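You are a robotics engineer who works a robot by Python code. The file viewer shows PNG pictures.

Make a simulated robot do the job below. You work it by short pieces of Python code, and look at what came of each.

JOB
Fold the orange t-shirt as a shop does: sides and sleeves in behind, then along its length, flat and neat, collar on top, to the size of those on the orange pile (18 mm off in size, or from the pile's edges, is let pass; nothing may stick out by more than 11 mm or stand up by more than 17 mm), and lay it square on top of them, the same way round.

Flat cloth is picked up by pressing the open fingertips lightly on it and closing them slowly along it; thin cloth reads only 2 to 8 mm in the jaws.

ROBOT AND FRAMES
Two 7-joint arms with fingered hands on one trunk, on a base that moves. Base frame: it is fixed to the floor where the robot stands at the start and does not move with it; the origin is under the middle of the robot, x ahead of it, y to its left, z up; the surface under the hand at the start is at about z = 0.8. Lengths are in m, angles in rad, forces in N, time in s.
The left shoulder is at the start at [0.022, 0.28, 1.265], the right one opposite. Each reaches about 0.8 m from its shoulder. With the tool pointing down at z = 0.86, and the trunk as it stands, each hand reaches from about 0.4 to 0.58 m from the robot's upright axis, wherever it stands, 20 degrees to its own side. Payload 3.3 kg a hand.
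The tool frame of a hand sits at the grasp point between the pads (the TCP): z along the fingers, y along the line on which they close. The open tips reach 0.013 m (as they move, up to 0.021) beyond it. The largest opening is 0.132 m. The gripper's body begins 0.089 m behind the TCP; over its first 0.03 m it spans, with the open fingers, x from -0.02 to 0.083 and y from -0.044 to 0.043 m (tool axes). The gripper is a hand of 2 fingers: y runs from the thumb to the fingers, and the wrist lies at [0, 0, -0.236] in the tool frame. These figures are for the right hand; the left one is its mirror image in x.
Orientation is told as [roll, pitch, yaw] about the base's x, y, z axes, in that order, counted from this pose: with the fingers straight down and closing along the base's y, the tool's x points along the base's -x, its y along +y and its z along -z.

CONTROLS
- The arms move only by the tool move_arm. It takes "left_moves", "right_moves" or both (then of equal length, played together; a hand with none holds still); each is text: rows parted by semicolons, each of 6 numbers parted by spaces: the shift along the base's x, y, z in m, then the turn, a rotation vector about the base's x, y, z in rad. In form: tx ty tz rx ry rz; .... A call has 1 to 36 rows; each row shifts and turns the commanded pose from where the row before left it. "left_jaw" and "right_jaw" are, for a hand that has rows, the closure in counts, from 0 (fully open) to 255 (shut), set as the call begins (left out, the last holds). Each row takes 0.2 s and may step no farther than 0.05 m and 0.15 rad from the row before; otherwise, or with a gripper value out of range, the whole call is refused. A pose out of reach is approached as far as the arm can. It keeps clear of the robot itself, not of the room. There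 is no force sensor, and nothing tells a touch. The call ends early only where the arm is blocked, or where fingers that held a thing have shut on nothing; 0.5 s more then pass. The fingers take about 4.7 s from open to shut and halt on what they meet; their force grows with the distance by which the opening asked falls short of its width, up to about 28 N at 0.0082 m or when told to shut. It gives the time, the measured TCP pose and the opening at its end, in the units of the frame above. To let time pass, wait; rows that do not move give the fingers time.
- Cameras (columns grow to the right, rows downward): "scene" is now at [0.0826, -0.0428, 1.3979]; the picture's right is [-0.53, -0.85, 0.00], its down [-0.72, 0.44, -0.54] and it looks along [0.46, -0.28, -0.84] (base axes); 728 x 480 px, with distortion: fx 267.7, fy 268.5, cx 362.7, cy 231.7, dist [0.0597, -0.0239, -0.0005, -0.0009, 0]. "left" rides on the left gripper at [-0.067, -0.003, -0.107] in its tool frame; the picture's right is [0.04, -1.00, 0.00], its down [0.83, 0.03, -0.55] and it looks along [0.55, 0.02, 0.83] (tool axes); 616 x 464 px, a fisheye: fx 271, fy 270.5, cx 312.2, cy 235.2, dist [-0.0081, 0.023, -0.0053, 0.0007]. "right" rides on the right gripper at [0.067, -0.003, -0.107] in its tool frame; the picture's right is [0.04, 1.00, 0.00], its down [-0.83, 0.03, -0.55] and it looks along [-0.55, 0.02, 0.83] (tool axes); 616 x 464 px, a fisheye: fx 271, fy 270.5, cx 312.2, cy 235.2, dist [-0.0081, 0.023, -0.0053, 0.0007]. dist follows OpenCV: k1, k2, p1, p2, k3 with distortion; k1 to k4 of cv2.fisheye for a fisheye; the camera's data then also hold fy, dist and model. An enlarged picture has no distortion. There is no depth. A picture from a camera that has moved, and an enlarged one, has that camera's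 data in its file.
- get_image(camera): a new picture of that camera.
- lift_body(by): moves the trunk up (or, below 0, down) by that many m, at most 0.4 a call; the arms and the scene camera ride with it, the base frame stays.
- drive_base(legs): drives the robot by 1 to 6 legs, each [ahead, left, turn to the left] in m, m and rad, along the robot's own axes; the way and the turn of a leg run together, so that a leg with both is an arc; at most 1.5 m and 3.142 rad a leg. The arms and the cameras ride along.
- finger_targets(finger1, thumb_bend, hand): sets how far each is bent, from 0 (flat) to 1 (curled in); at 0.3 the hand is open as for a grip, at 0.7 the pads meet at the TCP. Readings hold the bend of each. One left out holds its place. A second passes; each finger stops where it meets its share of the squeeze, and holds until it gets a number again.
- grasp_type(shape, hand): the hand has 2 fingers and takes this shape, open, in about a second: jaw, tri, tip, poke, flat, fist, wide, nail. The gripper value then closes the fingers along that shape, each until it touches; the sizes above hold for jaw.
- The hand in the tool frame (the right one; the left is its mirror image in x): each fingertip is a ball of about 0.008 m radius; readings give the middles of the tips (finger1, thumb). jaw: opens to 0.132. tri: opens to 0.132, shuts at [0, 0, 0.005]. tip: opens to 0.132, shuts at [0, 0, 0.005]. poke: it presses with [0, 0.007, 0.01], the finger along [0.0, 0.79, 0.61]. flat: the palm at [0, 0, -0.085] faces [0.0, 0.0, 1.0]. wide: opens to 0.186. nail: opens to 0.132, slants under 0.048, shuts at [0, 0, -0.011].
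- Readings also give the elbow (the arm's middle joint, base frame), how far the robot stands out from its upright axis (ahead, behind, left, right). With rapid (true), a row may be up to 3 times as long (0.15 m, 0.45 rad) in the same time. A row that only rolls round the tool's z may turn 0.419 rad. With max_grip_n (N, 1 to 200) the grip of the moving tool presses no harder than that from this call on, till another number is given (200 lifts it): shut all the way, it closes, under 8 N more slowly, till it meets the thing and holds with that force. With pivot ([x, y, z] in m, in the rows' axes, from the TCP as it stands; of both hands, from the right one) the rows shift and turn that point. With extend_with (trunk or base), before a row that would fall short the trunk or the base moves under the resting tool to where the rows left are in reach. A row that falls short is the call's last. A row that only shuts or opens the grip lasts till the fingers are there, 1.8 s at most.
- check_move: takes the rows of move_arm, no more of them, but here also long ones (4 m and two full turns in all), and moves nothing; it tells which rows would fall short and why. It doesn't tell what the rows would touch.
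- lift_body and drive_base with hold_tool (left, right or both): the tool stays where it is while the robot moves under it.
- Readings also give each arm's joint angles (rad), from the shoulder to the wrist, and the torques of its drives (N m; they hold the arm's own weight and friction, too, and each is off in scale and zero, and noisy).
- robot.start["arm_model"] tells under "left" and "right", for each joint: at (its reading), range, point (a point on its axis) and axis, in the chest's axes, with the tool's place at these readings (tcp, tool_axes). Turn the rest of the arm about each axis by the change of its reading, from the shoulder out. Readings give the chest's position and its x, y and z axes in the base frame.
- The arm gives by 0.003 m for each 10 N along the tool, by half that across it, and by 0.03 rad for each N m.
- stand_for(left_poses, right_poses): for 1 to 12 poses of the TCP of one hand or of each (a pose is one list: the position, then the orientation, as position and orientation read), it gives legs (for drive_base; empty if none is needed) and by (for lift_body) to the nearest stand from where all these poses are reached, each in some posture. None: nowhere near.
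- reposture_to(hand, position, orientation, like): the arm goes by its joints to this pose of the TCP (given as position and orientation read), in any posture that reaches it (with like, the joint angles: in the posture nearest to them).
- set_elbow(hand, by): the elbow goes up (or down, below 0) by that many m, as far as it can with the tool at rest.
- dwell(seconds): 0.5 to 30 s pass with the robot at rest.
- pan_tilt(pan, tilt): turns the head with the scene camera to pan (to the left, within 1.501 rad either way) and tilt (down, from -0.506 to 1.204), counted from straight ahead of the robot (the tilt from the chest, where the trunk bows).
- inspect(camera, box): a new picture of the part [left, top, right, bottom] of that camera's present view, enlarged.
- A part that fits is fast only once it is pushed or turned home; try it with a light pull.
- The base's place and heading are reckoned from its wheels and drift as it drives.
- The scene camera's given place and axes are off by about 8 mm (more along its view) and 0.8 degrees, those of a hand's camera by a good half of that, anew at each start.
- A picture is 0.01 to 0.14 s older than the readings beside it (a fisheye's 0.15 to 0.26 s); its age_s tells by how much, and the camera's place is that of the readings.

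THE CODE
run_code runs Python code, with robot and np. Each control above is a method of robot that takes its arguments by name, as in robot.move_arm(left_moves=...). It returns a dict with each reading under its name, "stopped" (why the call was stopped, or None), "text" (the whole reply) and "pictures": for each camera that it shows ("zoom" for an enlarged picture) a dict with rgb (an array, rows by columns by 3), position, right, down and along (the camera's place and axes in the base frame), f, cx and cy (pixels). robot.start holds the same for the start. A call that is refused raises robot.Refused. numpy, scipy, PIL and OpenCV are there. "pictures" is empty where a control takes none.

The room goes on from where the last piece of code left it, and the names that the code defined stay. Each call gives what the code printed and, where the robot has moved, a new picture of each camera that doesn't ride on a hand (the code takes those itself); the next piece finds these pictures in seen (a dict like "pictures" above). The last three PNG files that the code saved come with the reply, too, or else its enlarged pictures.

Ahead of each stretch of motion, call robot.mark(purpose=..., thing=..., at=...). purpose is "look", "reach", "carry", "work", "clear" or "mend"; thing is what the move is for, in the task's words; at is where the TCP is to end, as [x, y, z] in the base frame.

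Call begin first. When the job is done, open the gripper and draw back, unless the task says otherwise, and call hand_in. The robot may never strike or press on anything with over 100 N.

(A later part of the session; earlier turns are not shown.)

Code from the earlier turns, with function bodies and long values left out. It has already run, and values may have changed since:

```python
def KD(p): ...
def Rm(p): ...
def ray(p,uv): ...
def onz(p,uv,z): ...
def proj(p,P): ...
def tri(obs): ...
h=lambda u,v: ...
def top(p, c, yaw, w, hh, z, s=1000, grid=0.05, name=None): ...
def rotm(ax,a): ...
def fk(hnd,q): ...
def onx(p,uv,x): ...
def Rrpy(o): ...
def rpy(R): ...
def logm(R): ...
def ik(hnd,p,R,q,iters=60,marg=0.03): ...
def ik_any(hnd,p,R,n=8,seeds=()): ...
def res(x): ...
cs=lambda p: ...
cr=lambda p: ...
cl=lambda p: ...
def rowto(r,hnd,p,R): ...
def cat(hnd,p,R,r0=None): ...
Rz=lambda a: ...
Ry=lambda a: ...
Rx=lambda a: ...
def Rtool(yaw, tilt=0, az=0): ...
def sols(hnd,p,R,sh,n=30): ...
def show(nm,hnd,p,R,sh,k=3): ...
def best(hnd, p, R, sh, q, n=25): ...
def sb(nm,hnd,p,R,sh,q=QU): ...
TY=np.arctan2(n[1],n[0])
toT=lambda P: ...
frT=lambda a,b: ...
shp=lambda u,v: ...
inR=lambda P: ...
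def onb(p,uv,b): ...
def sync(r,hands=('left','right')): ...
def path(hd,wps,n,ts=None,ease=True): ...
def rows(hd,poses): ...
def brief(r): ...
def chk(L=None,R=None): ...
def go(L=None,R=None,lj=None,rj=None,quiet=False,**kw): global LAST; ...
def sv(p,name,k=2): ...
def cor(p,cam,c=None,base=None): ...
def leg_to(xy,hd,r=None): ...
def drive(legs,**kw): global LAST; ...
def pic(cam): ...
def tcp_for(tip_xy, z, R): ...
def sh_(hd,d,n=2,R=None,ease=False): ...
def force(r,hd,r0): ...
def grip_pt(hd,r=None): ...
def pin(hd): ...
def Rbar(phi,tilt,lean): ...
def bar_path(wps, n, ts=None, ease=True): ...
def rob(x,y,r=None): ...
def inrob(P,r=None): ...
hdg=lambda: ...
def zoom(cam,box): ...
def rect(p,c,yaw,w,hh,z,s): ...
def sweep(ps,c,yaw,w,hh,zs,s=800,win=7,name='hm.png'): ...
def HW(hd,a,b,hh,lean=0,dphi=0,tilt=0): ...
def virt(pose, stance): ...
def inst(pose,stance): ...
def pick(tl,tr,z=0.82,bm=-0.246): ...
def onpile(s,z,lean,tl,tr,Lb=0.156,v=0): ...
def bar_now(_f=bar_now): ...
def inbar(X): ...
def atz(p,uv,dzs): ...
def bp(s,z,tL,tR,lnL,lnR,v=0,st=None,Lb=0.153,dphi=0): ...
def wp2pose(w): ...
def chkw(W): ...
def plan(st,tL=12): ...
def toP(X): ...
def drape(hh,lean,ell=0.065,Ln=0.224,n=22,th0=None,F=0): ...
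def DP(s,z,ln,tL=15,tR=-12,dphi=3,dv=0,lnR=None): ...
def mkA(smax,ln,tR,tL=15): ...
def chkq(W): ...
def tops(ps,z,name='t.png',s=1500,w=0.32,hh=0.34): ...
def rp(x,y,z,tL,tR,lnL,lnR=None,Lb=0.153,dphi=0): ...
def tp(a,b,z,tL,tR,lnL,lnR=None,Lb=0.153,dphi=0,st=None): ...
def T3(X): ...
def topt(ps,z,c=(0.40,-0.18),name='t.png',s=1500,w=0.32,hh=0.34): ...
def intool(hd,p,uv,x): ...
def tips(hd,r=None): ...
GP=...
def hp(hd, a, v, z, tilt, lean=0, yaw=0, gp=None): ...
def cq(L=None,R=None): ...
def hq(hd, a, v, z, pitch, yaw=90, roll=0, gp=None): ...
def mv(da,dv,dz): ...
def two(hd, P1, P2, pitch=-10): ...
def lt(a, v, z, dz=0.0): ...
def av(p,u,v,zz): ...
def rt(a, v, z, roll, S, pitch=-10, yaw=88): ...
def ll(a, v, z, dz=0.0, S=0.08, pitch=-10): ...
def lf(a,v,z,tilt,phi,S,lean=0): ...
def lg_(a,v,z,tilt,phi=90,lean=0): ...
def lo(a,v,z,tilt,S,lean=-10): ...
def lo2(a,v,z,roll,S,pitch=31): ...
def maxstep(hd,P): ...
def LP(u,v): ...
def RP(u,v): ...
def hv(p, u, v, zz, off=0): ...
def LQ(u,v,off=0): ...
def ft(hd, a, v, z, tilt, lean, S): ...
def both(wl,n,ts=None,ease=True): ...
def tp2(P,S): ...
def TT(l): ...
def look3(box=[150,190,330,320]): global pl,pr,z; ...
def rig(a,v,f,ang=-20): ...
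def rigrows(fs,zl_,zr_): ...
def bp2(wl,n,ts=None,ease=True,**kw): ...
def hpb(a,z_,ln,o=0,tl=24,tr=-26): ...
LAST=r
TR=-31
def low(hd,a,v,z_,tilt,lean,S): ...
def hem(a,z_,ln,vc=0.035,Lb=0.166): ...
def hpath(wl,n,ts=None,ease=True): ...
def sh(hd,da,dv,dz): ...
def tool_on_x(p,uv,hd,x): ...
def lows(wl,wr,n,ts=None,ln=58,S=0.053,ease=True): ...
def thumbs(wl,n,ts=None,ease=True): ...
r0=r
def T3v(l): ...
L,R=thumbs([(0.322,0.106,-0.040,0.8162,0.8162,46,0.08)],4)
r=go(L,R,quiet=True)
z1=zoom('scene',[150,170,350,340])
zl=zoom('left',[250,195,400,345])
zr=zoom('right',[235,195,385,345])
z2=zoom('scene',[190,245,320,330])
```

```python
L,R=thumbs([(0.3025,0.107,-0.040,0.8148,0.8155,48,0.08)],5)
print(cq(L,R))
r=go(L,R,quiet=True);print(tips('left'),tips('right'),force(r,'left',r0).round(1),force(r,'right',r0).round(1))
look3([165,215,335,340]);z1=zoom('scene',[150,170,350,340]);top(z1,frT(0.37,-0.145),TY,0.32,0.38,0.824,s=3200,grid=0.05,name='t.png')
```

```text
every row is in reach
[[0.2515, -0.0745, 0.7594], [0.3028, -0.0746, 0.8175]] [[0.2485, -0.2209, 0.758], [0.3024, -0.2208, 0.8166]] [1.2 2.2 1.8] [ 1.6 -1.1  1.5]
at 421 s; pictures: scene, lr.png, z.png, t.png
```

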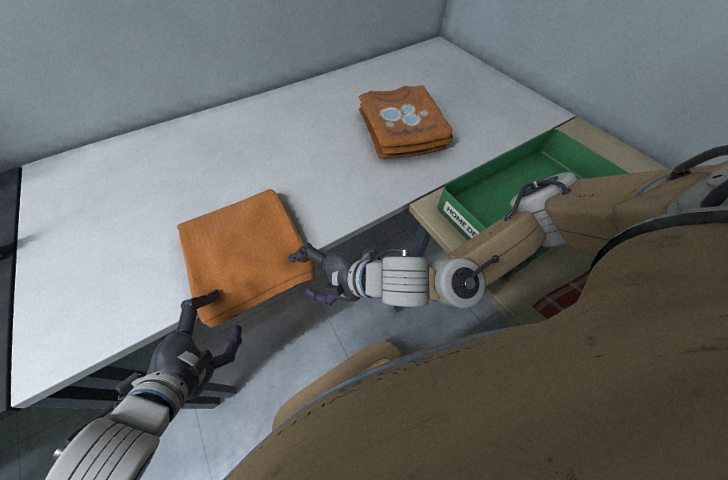

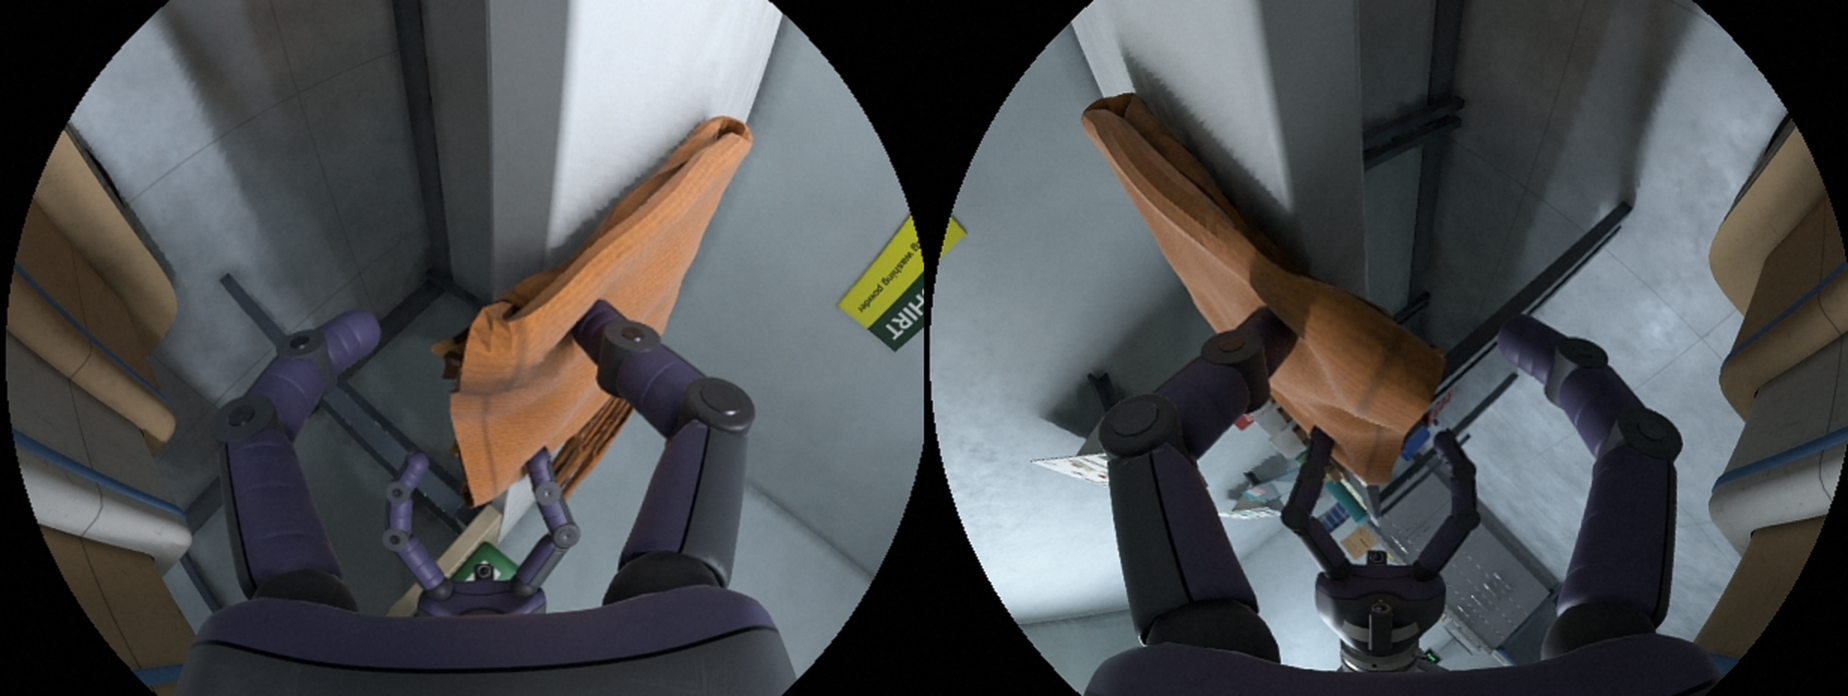

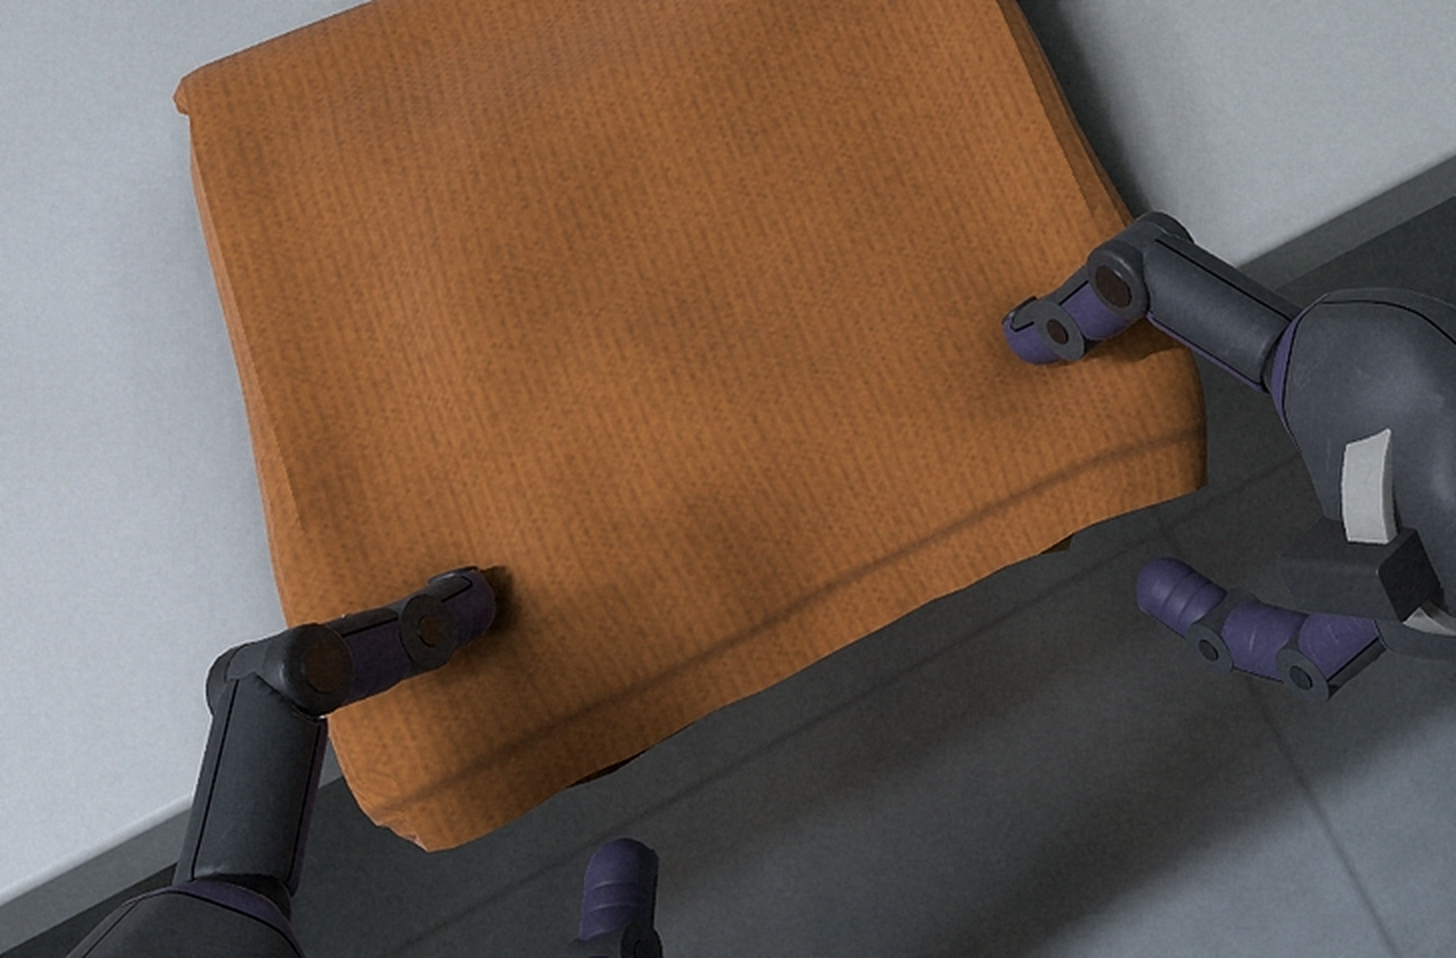

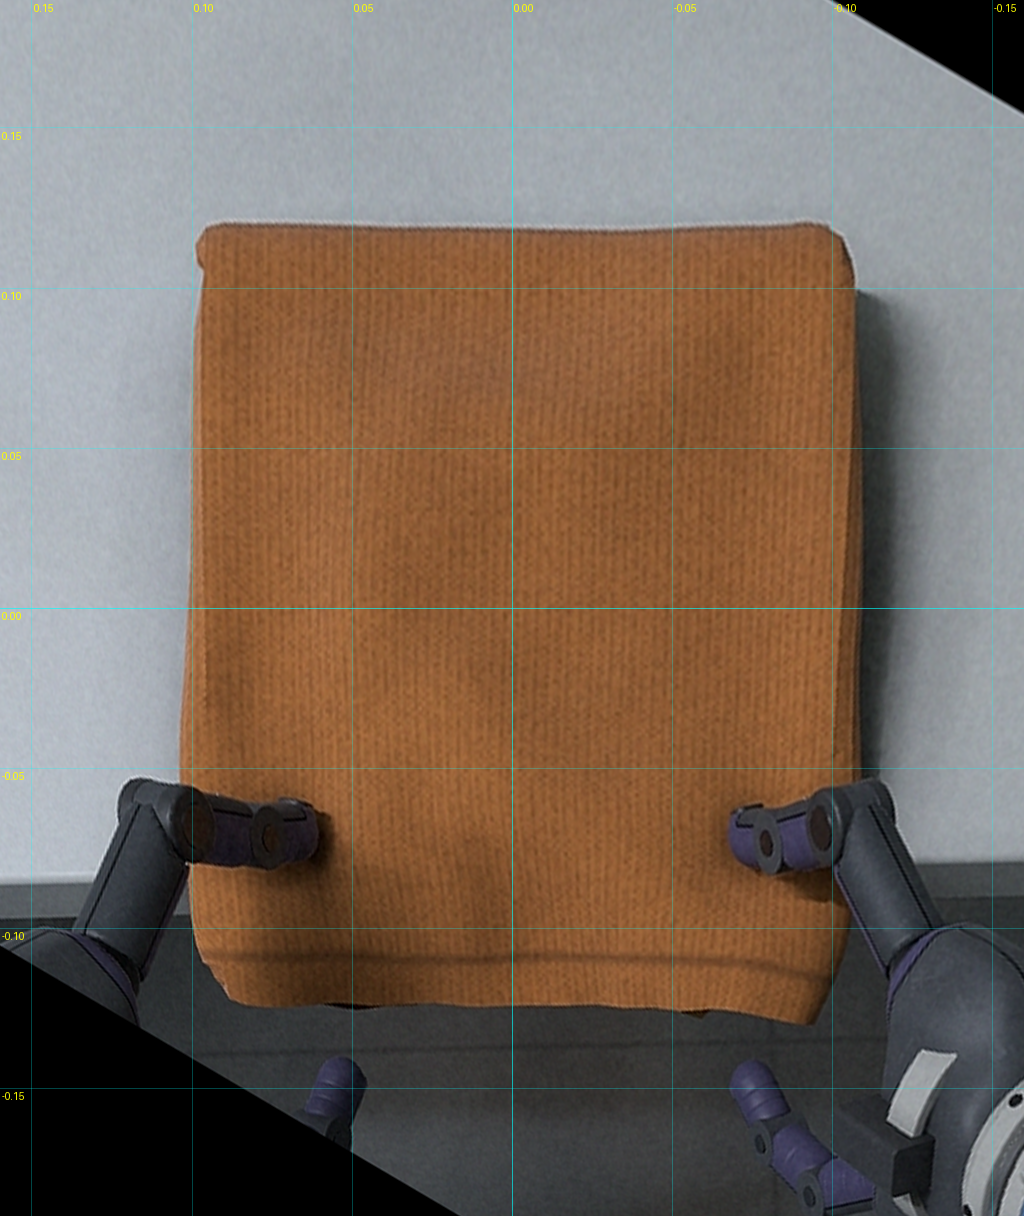

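```python
zl=zoom('left',[260,160,420,320]);sv(zl,'zl.png',2)
zr=zoom('right',[225,170,385,330]);sv(zr,'zr.png',2)
z2=zoom('scene',[190,245,325,335]);sv(z2,'z.png',2)
print({k:v for k,v in LAST.items() if 'out' in k or 'stand' in k})
```

```text
{"left joints allow a turn about the tool's z of": [0.698, -5.585], "right joints allow a turn about the tool's z of": [5.76, -1.047], 'stands out': [0.39, 0.31, 0.52, 0.49]}
at 421 s; pictures: zl.png, zr.png, z.png
```

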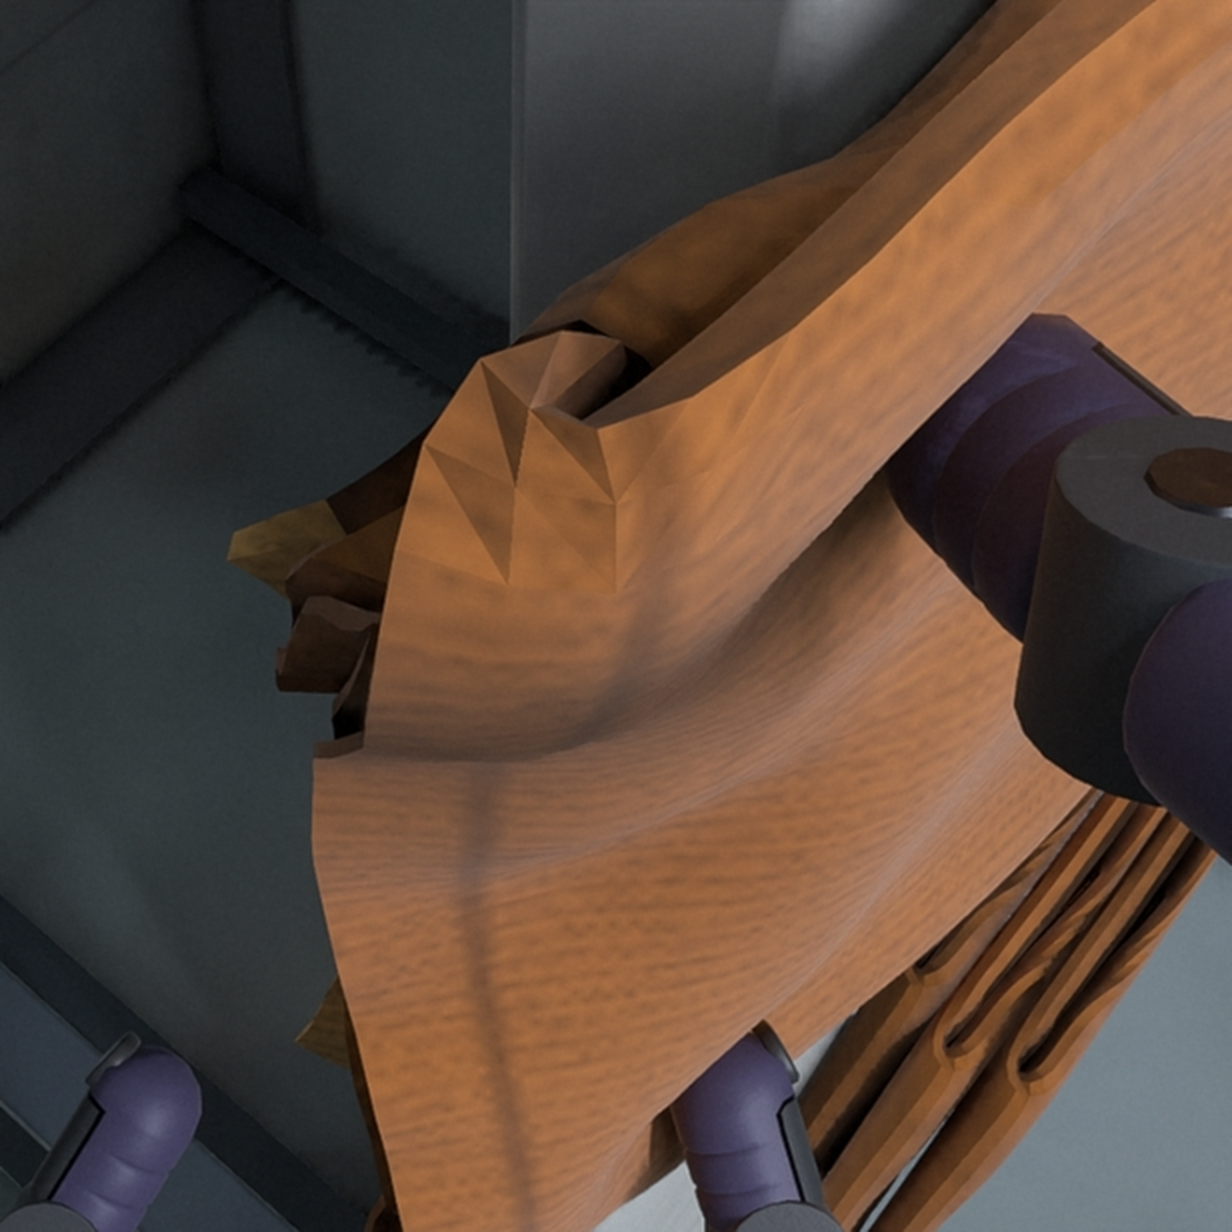

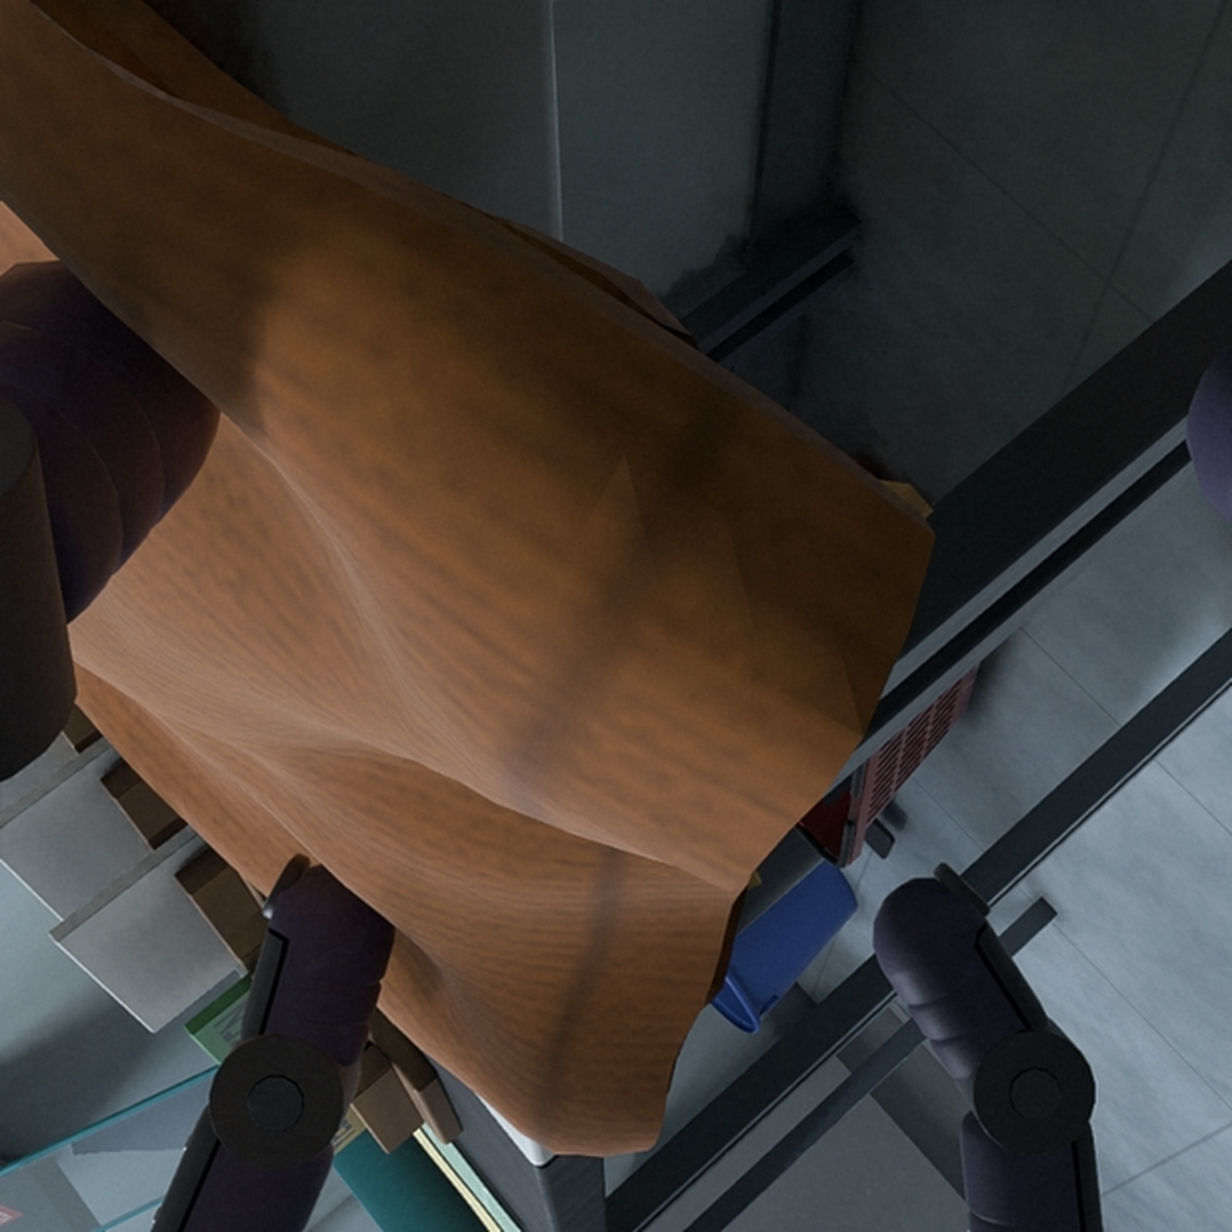

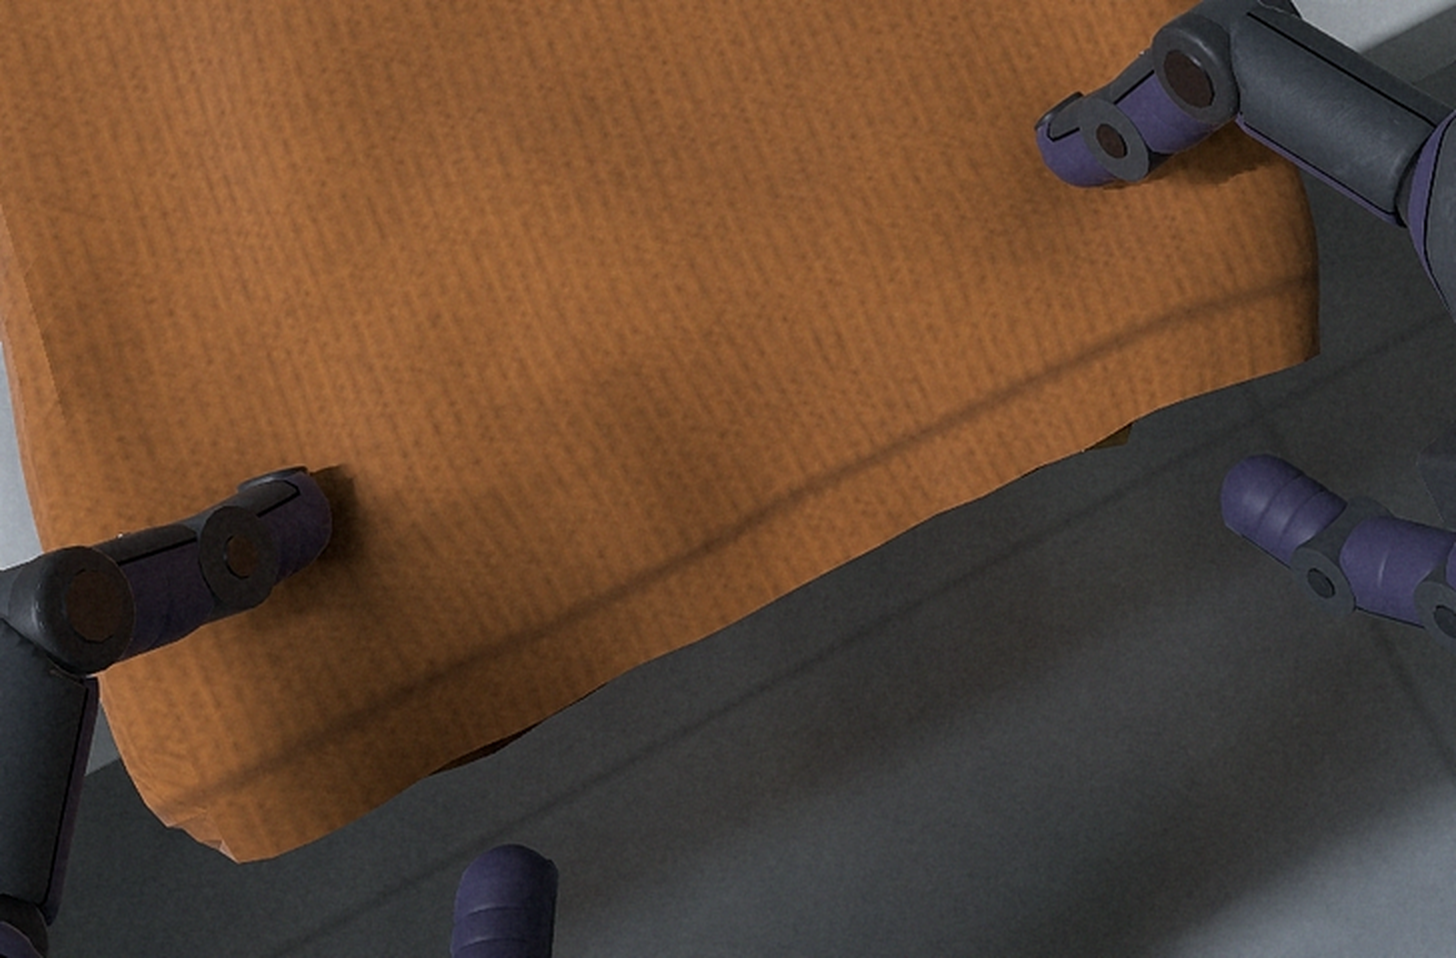

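```python
robot.mark(purpose='mend',thing='orange t-shirt',at=[float(x) for x in hpb(0.30,0.835,55,0,24,TR)[1][0]])
L,R=thumbs([(0.328,0.107,-0.040,0.8148,0.8155,47,0.08)],6)
r=go(L,R,quiet=True)
L,R=lows([(0.274,0.110,0.772),(0.279,0.118,0.777)],[(0.274,-0.044,0.774),(0.279,-0.052,0.780)],5,[2.5,5],ln=52,S=0.08)
print(cq(L,R),tp2(L[-1],0.08))
r=go(L,R,quiet=True);print(tips('left'),tips('right'))
zl=zoom('left',[240,170,400,330]);sv(zl,'zl.png',2)
zr=zoom('right',[240,170,400,330]);sv(zr,'zr.png',2)
z2=zoom('scene',[185,235,325,330]);sv(z2,'z.png',2)
```

```text
every row is in reach ([0.328, -0.062, 0.84], [0.279, -0.062, 0.777])
[[0.2815, -0.0634, 0.781], [0.3286, -0.0635, 0.8425]] [[0.2783, -0.2328, 0.7815], [0.3264, -0.2331, 0.8454]]
at 424 s; pictures: scene, zl.png, zr.png, z.png
```

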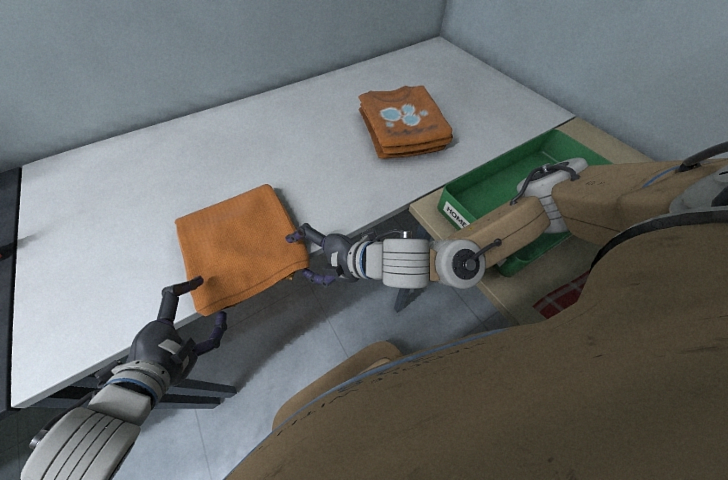

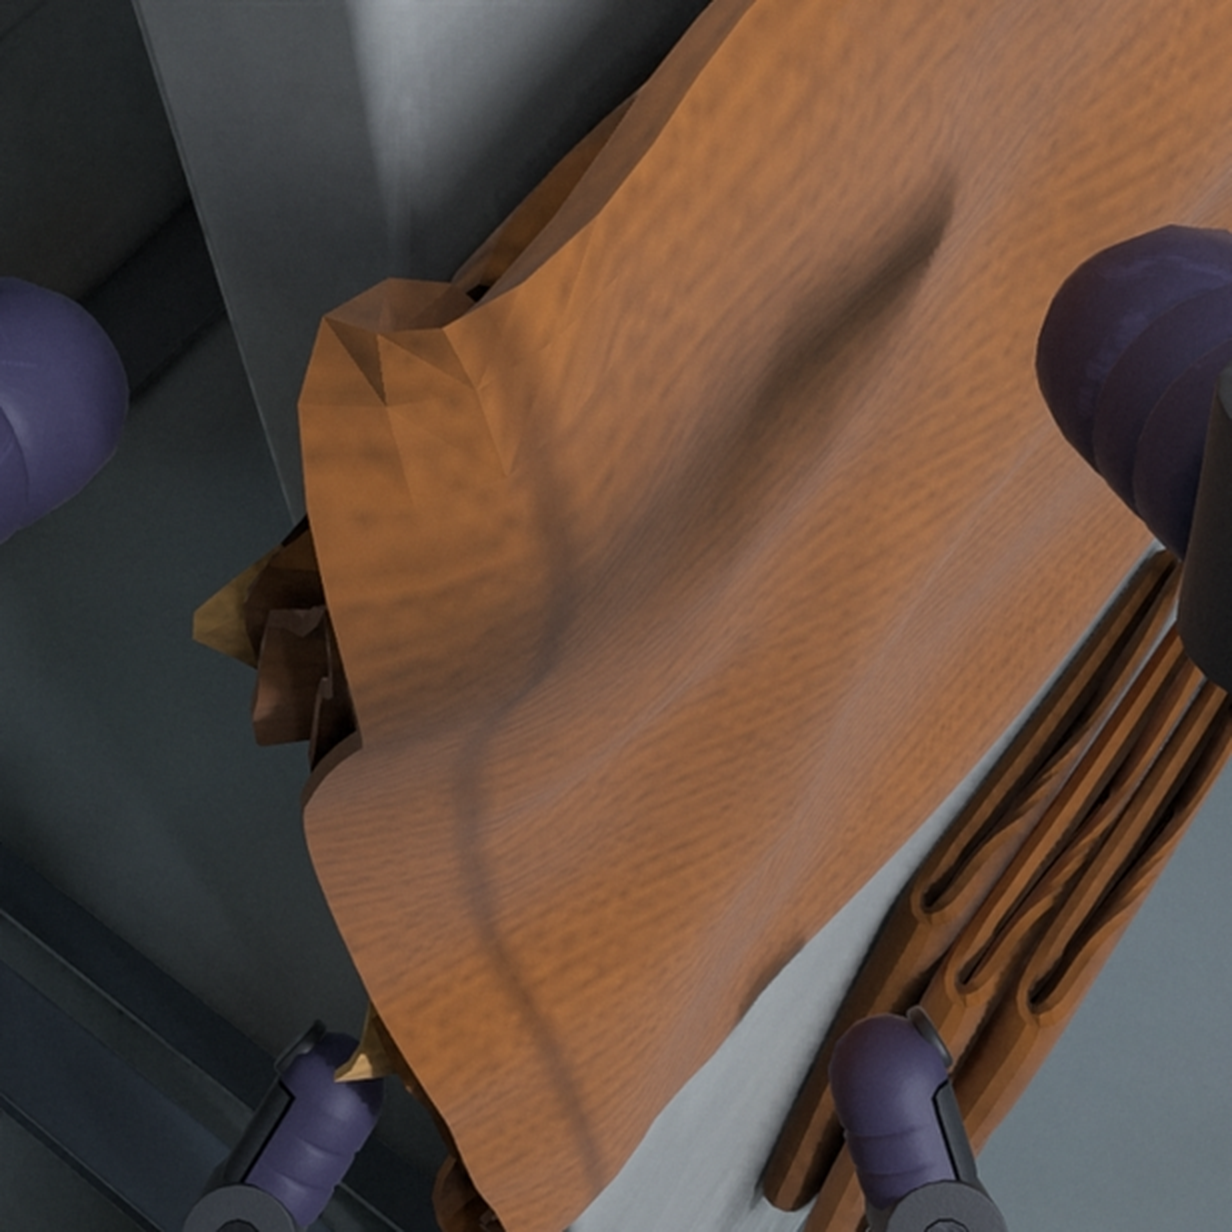

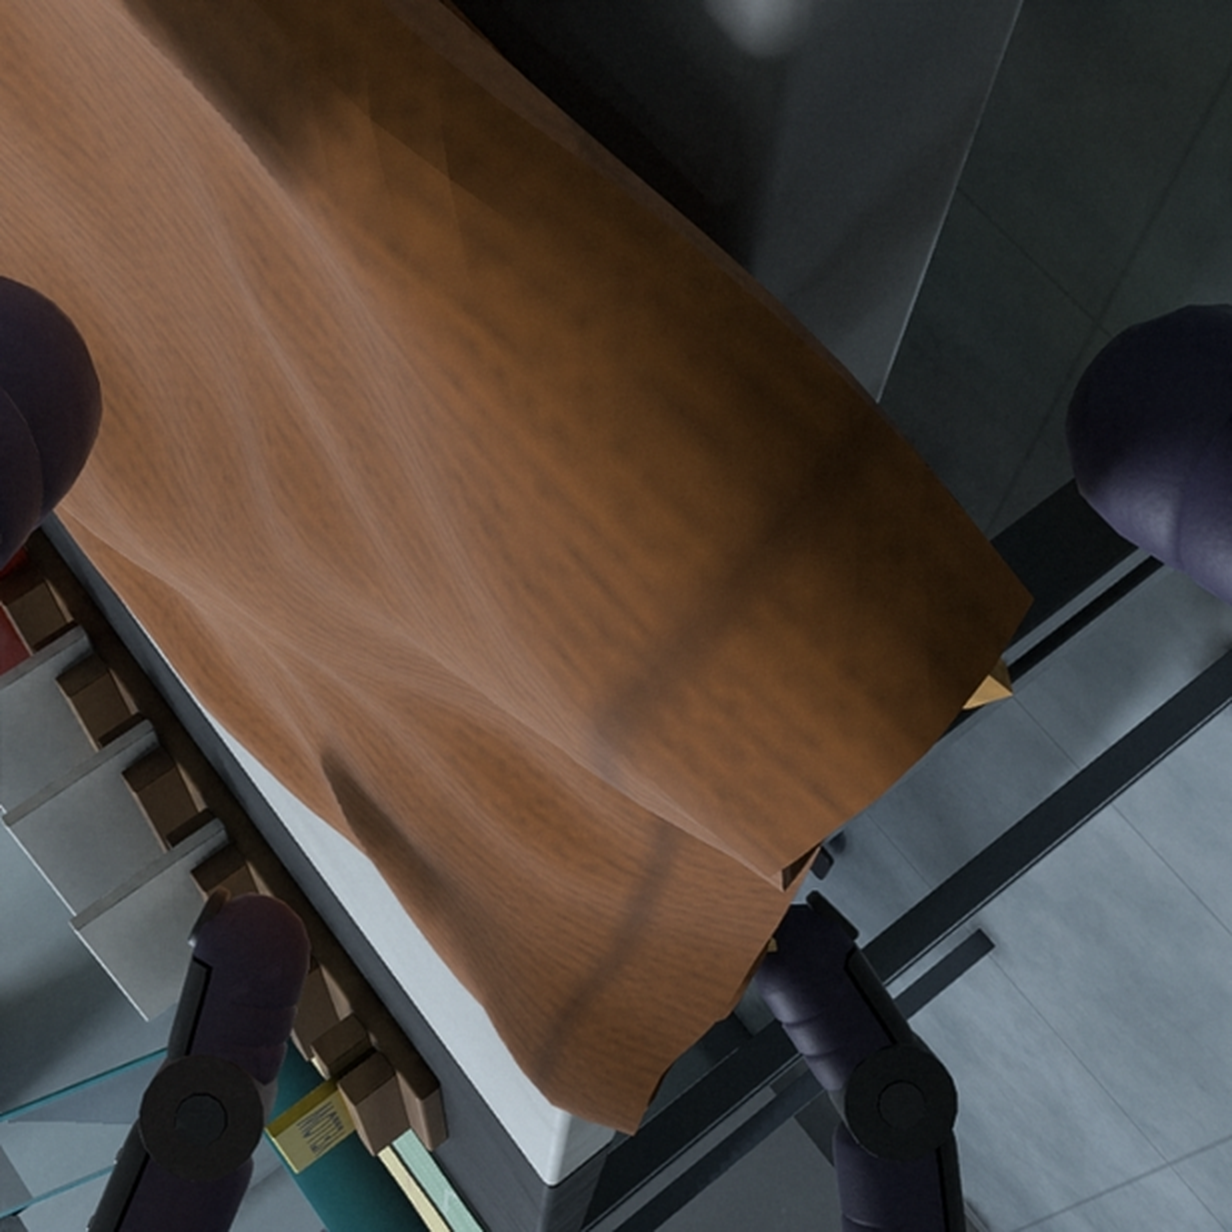

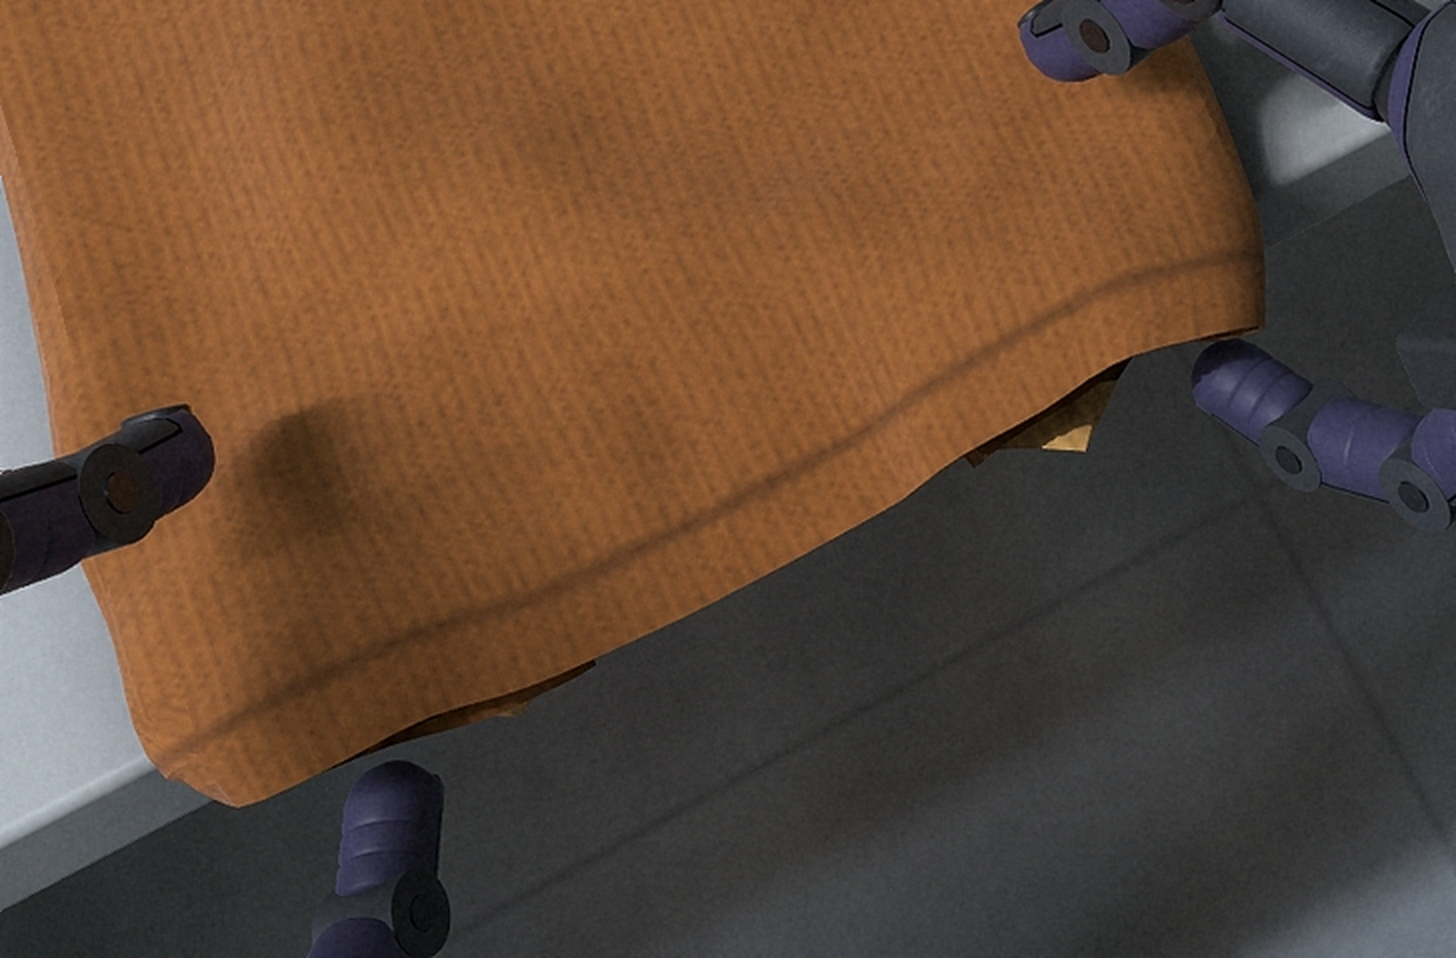

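```python
print('Ltip',T3v([(z2,h(517,717)),(zl,h(194,635))]))
print('Rtip',T3v([(z2,h(1086,452)),(zl,h(336,1080)),(zr,h(1013,696))]))
print('Lcorner',T3v([(z2,h(240,807)),(zl,h(299,402))]),T3v([(z2,h(240,807)),(zr,h(635,1132))]))
print('Rcorner',T3v([(z2,h(1264,327)),(zr,h(935,742))]),T3v([(z2,h(1215,340)),(zr,h(1033,600))]))
```

```text
Ltip (np.float64(0.2804), np.float64(0.0896), np.float64(0.7901), 0.0007)
Rtip (np.float64(0.2753), np.float64(-0.0211), np.float64(0.7901), 0.0016)
Lcorner (np.float64(0.2818), np.float64(0.1324), np.float64(0.8066), 0.0016) (np.float64(0.2751), np.float64(0.1294), np.float64(0.8132), 0.0013)
Rcorner (np.float64(0.2701), np.float64(-0.0612), np.float64(0.8132), 0.0002) (np.float64(0.2766), np.float64(-0.0526), np.float64(0.7999), 0.0023)
at 424 s; pictures: none, as the robot has not moved
```

```python
zs=[0.779,0.782,0.789,0.796,0.803,0.810,0.816,0.821,0.824,0.825,0.825,0.825,0.825]
as_=[0.284,0.287,0.2875,0.2875,0.2875,0.2875,0.288,0.290,0.293,0.296,0.298,0.298,0.298]
Ss=[max(0.02,0.08-0.0056*(i+1)) for i in range(13)]
vs=[0,0,0,0,0,0,0.001,0.002,0.003,0.004,0.004,0.004,0.004]
L2=[low('left',a,0.119-dv,z_,24,52,s) for a,z_,s,dv in zip(as_,zs,Ss,vs)]
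R2=[low('right',a-0.003,-0.052+dv,max(z_,0.781),TR,52,s) for a,z_,s,dv in zip(as_,zs,Ss,vs)]
print(cq(L2,R2))
r=go(L2,R2,255,255,quiet=True);print(tips('left'),tips('right'))
look3([165,215,335,335])
```

```text
every row is in reach
[[0.2983, -0.0667, 0.8251], [0.3069, -0.0664, 0.8369]] [[0.2977, -0.2274, 0.8278], [0.3073, -0.2271, 0.8406]]
at 428 s; pictures: scene, lr.png, z.png
```

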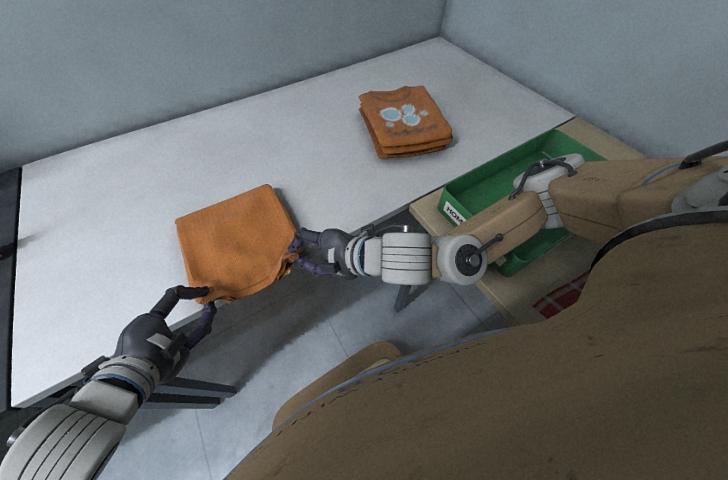

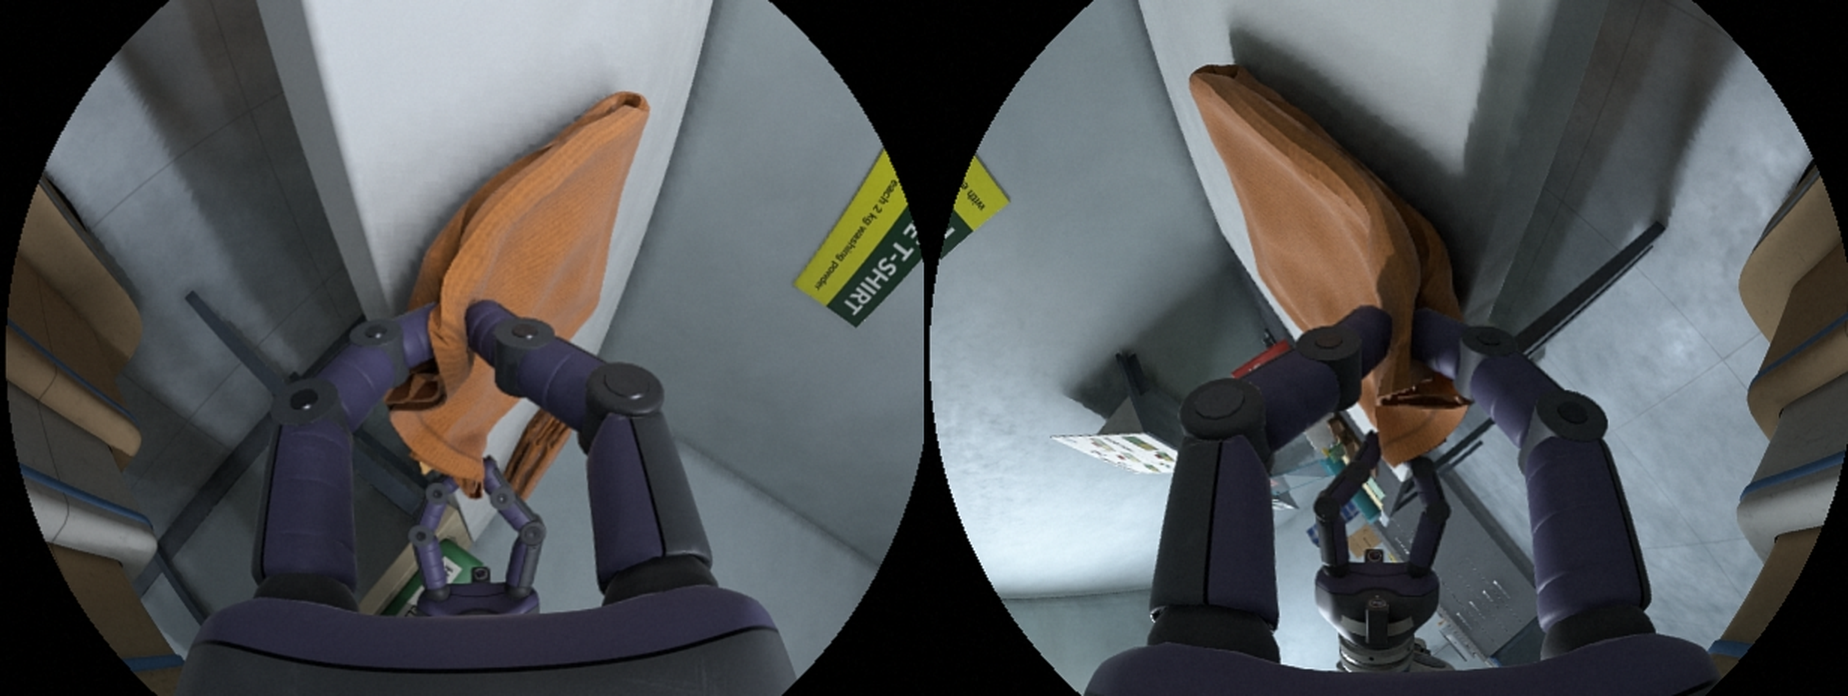

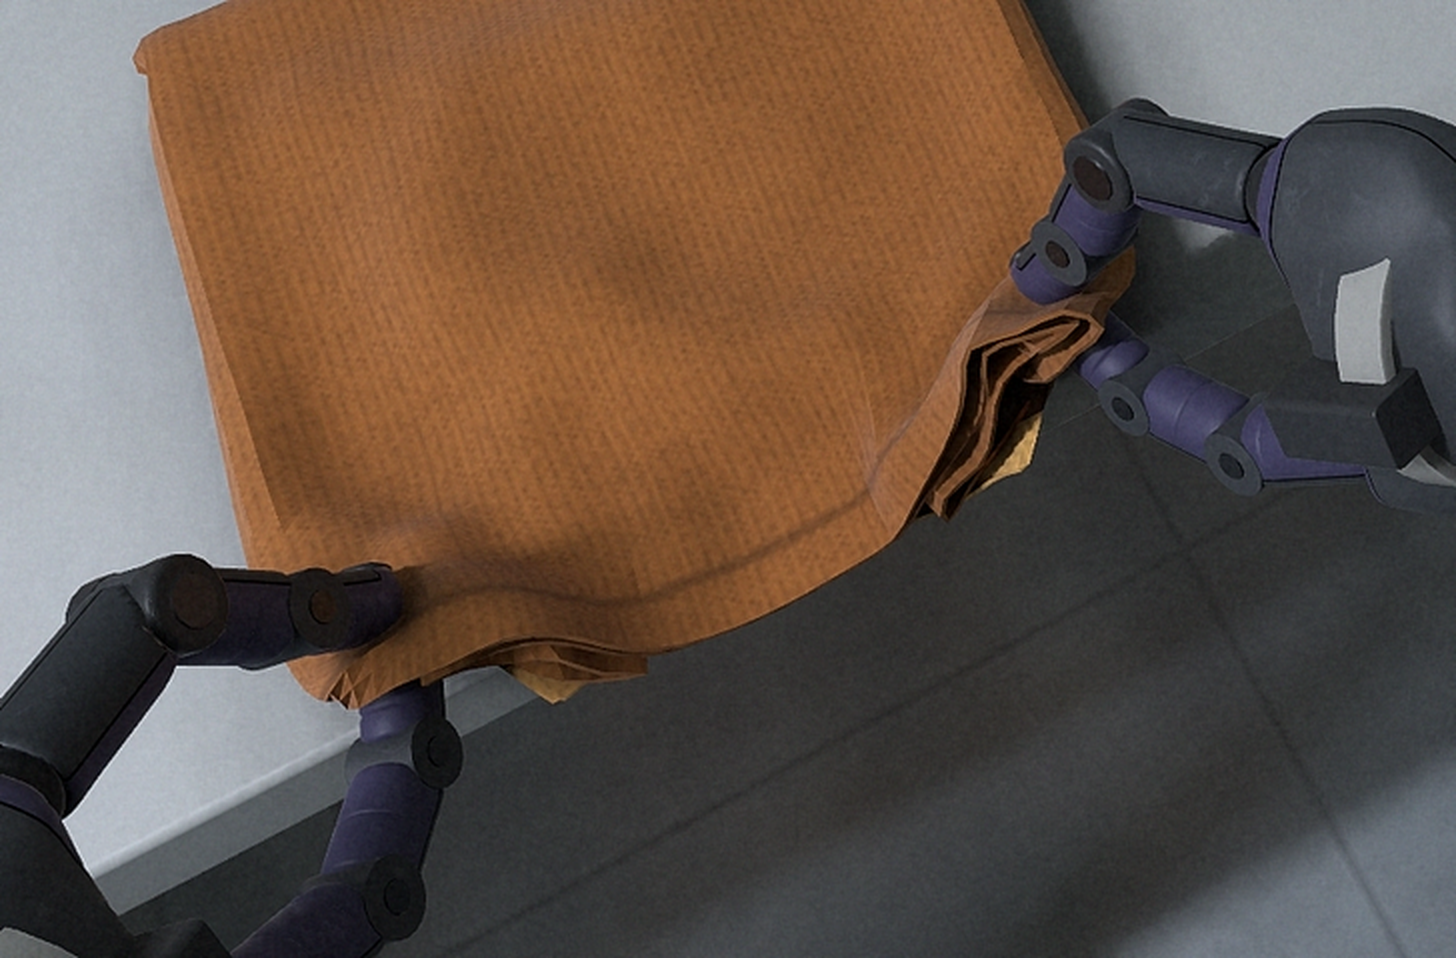

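```python
for hd in ('left','right'): GP[hd]=grip_pt(hd)
print(GP)
L,R=hpath([(0.33,0.885,51,0.033,0.163)],5)
r=go(L,R,quiet=True);print(tips('left'),tips('right'))
look3([150,190,335,330])
```

```text
{'left': array([0.0001, 0.0049, 0.006 ]), 'right': array([ 0.0002, -0.001 ,  0.0065])}
[[0.3243, -0.0665, 0.8813], [0.3331, -0.0658, 0.8933]] [[0.3243, -0.2284, 0.8805], [0.3341, -0.2282, 0.8931]]
at 431 s; pictures: scene, lr.png, z.png
```

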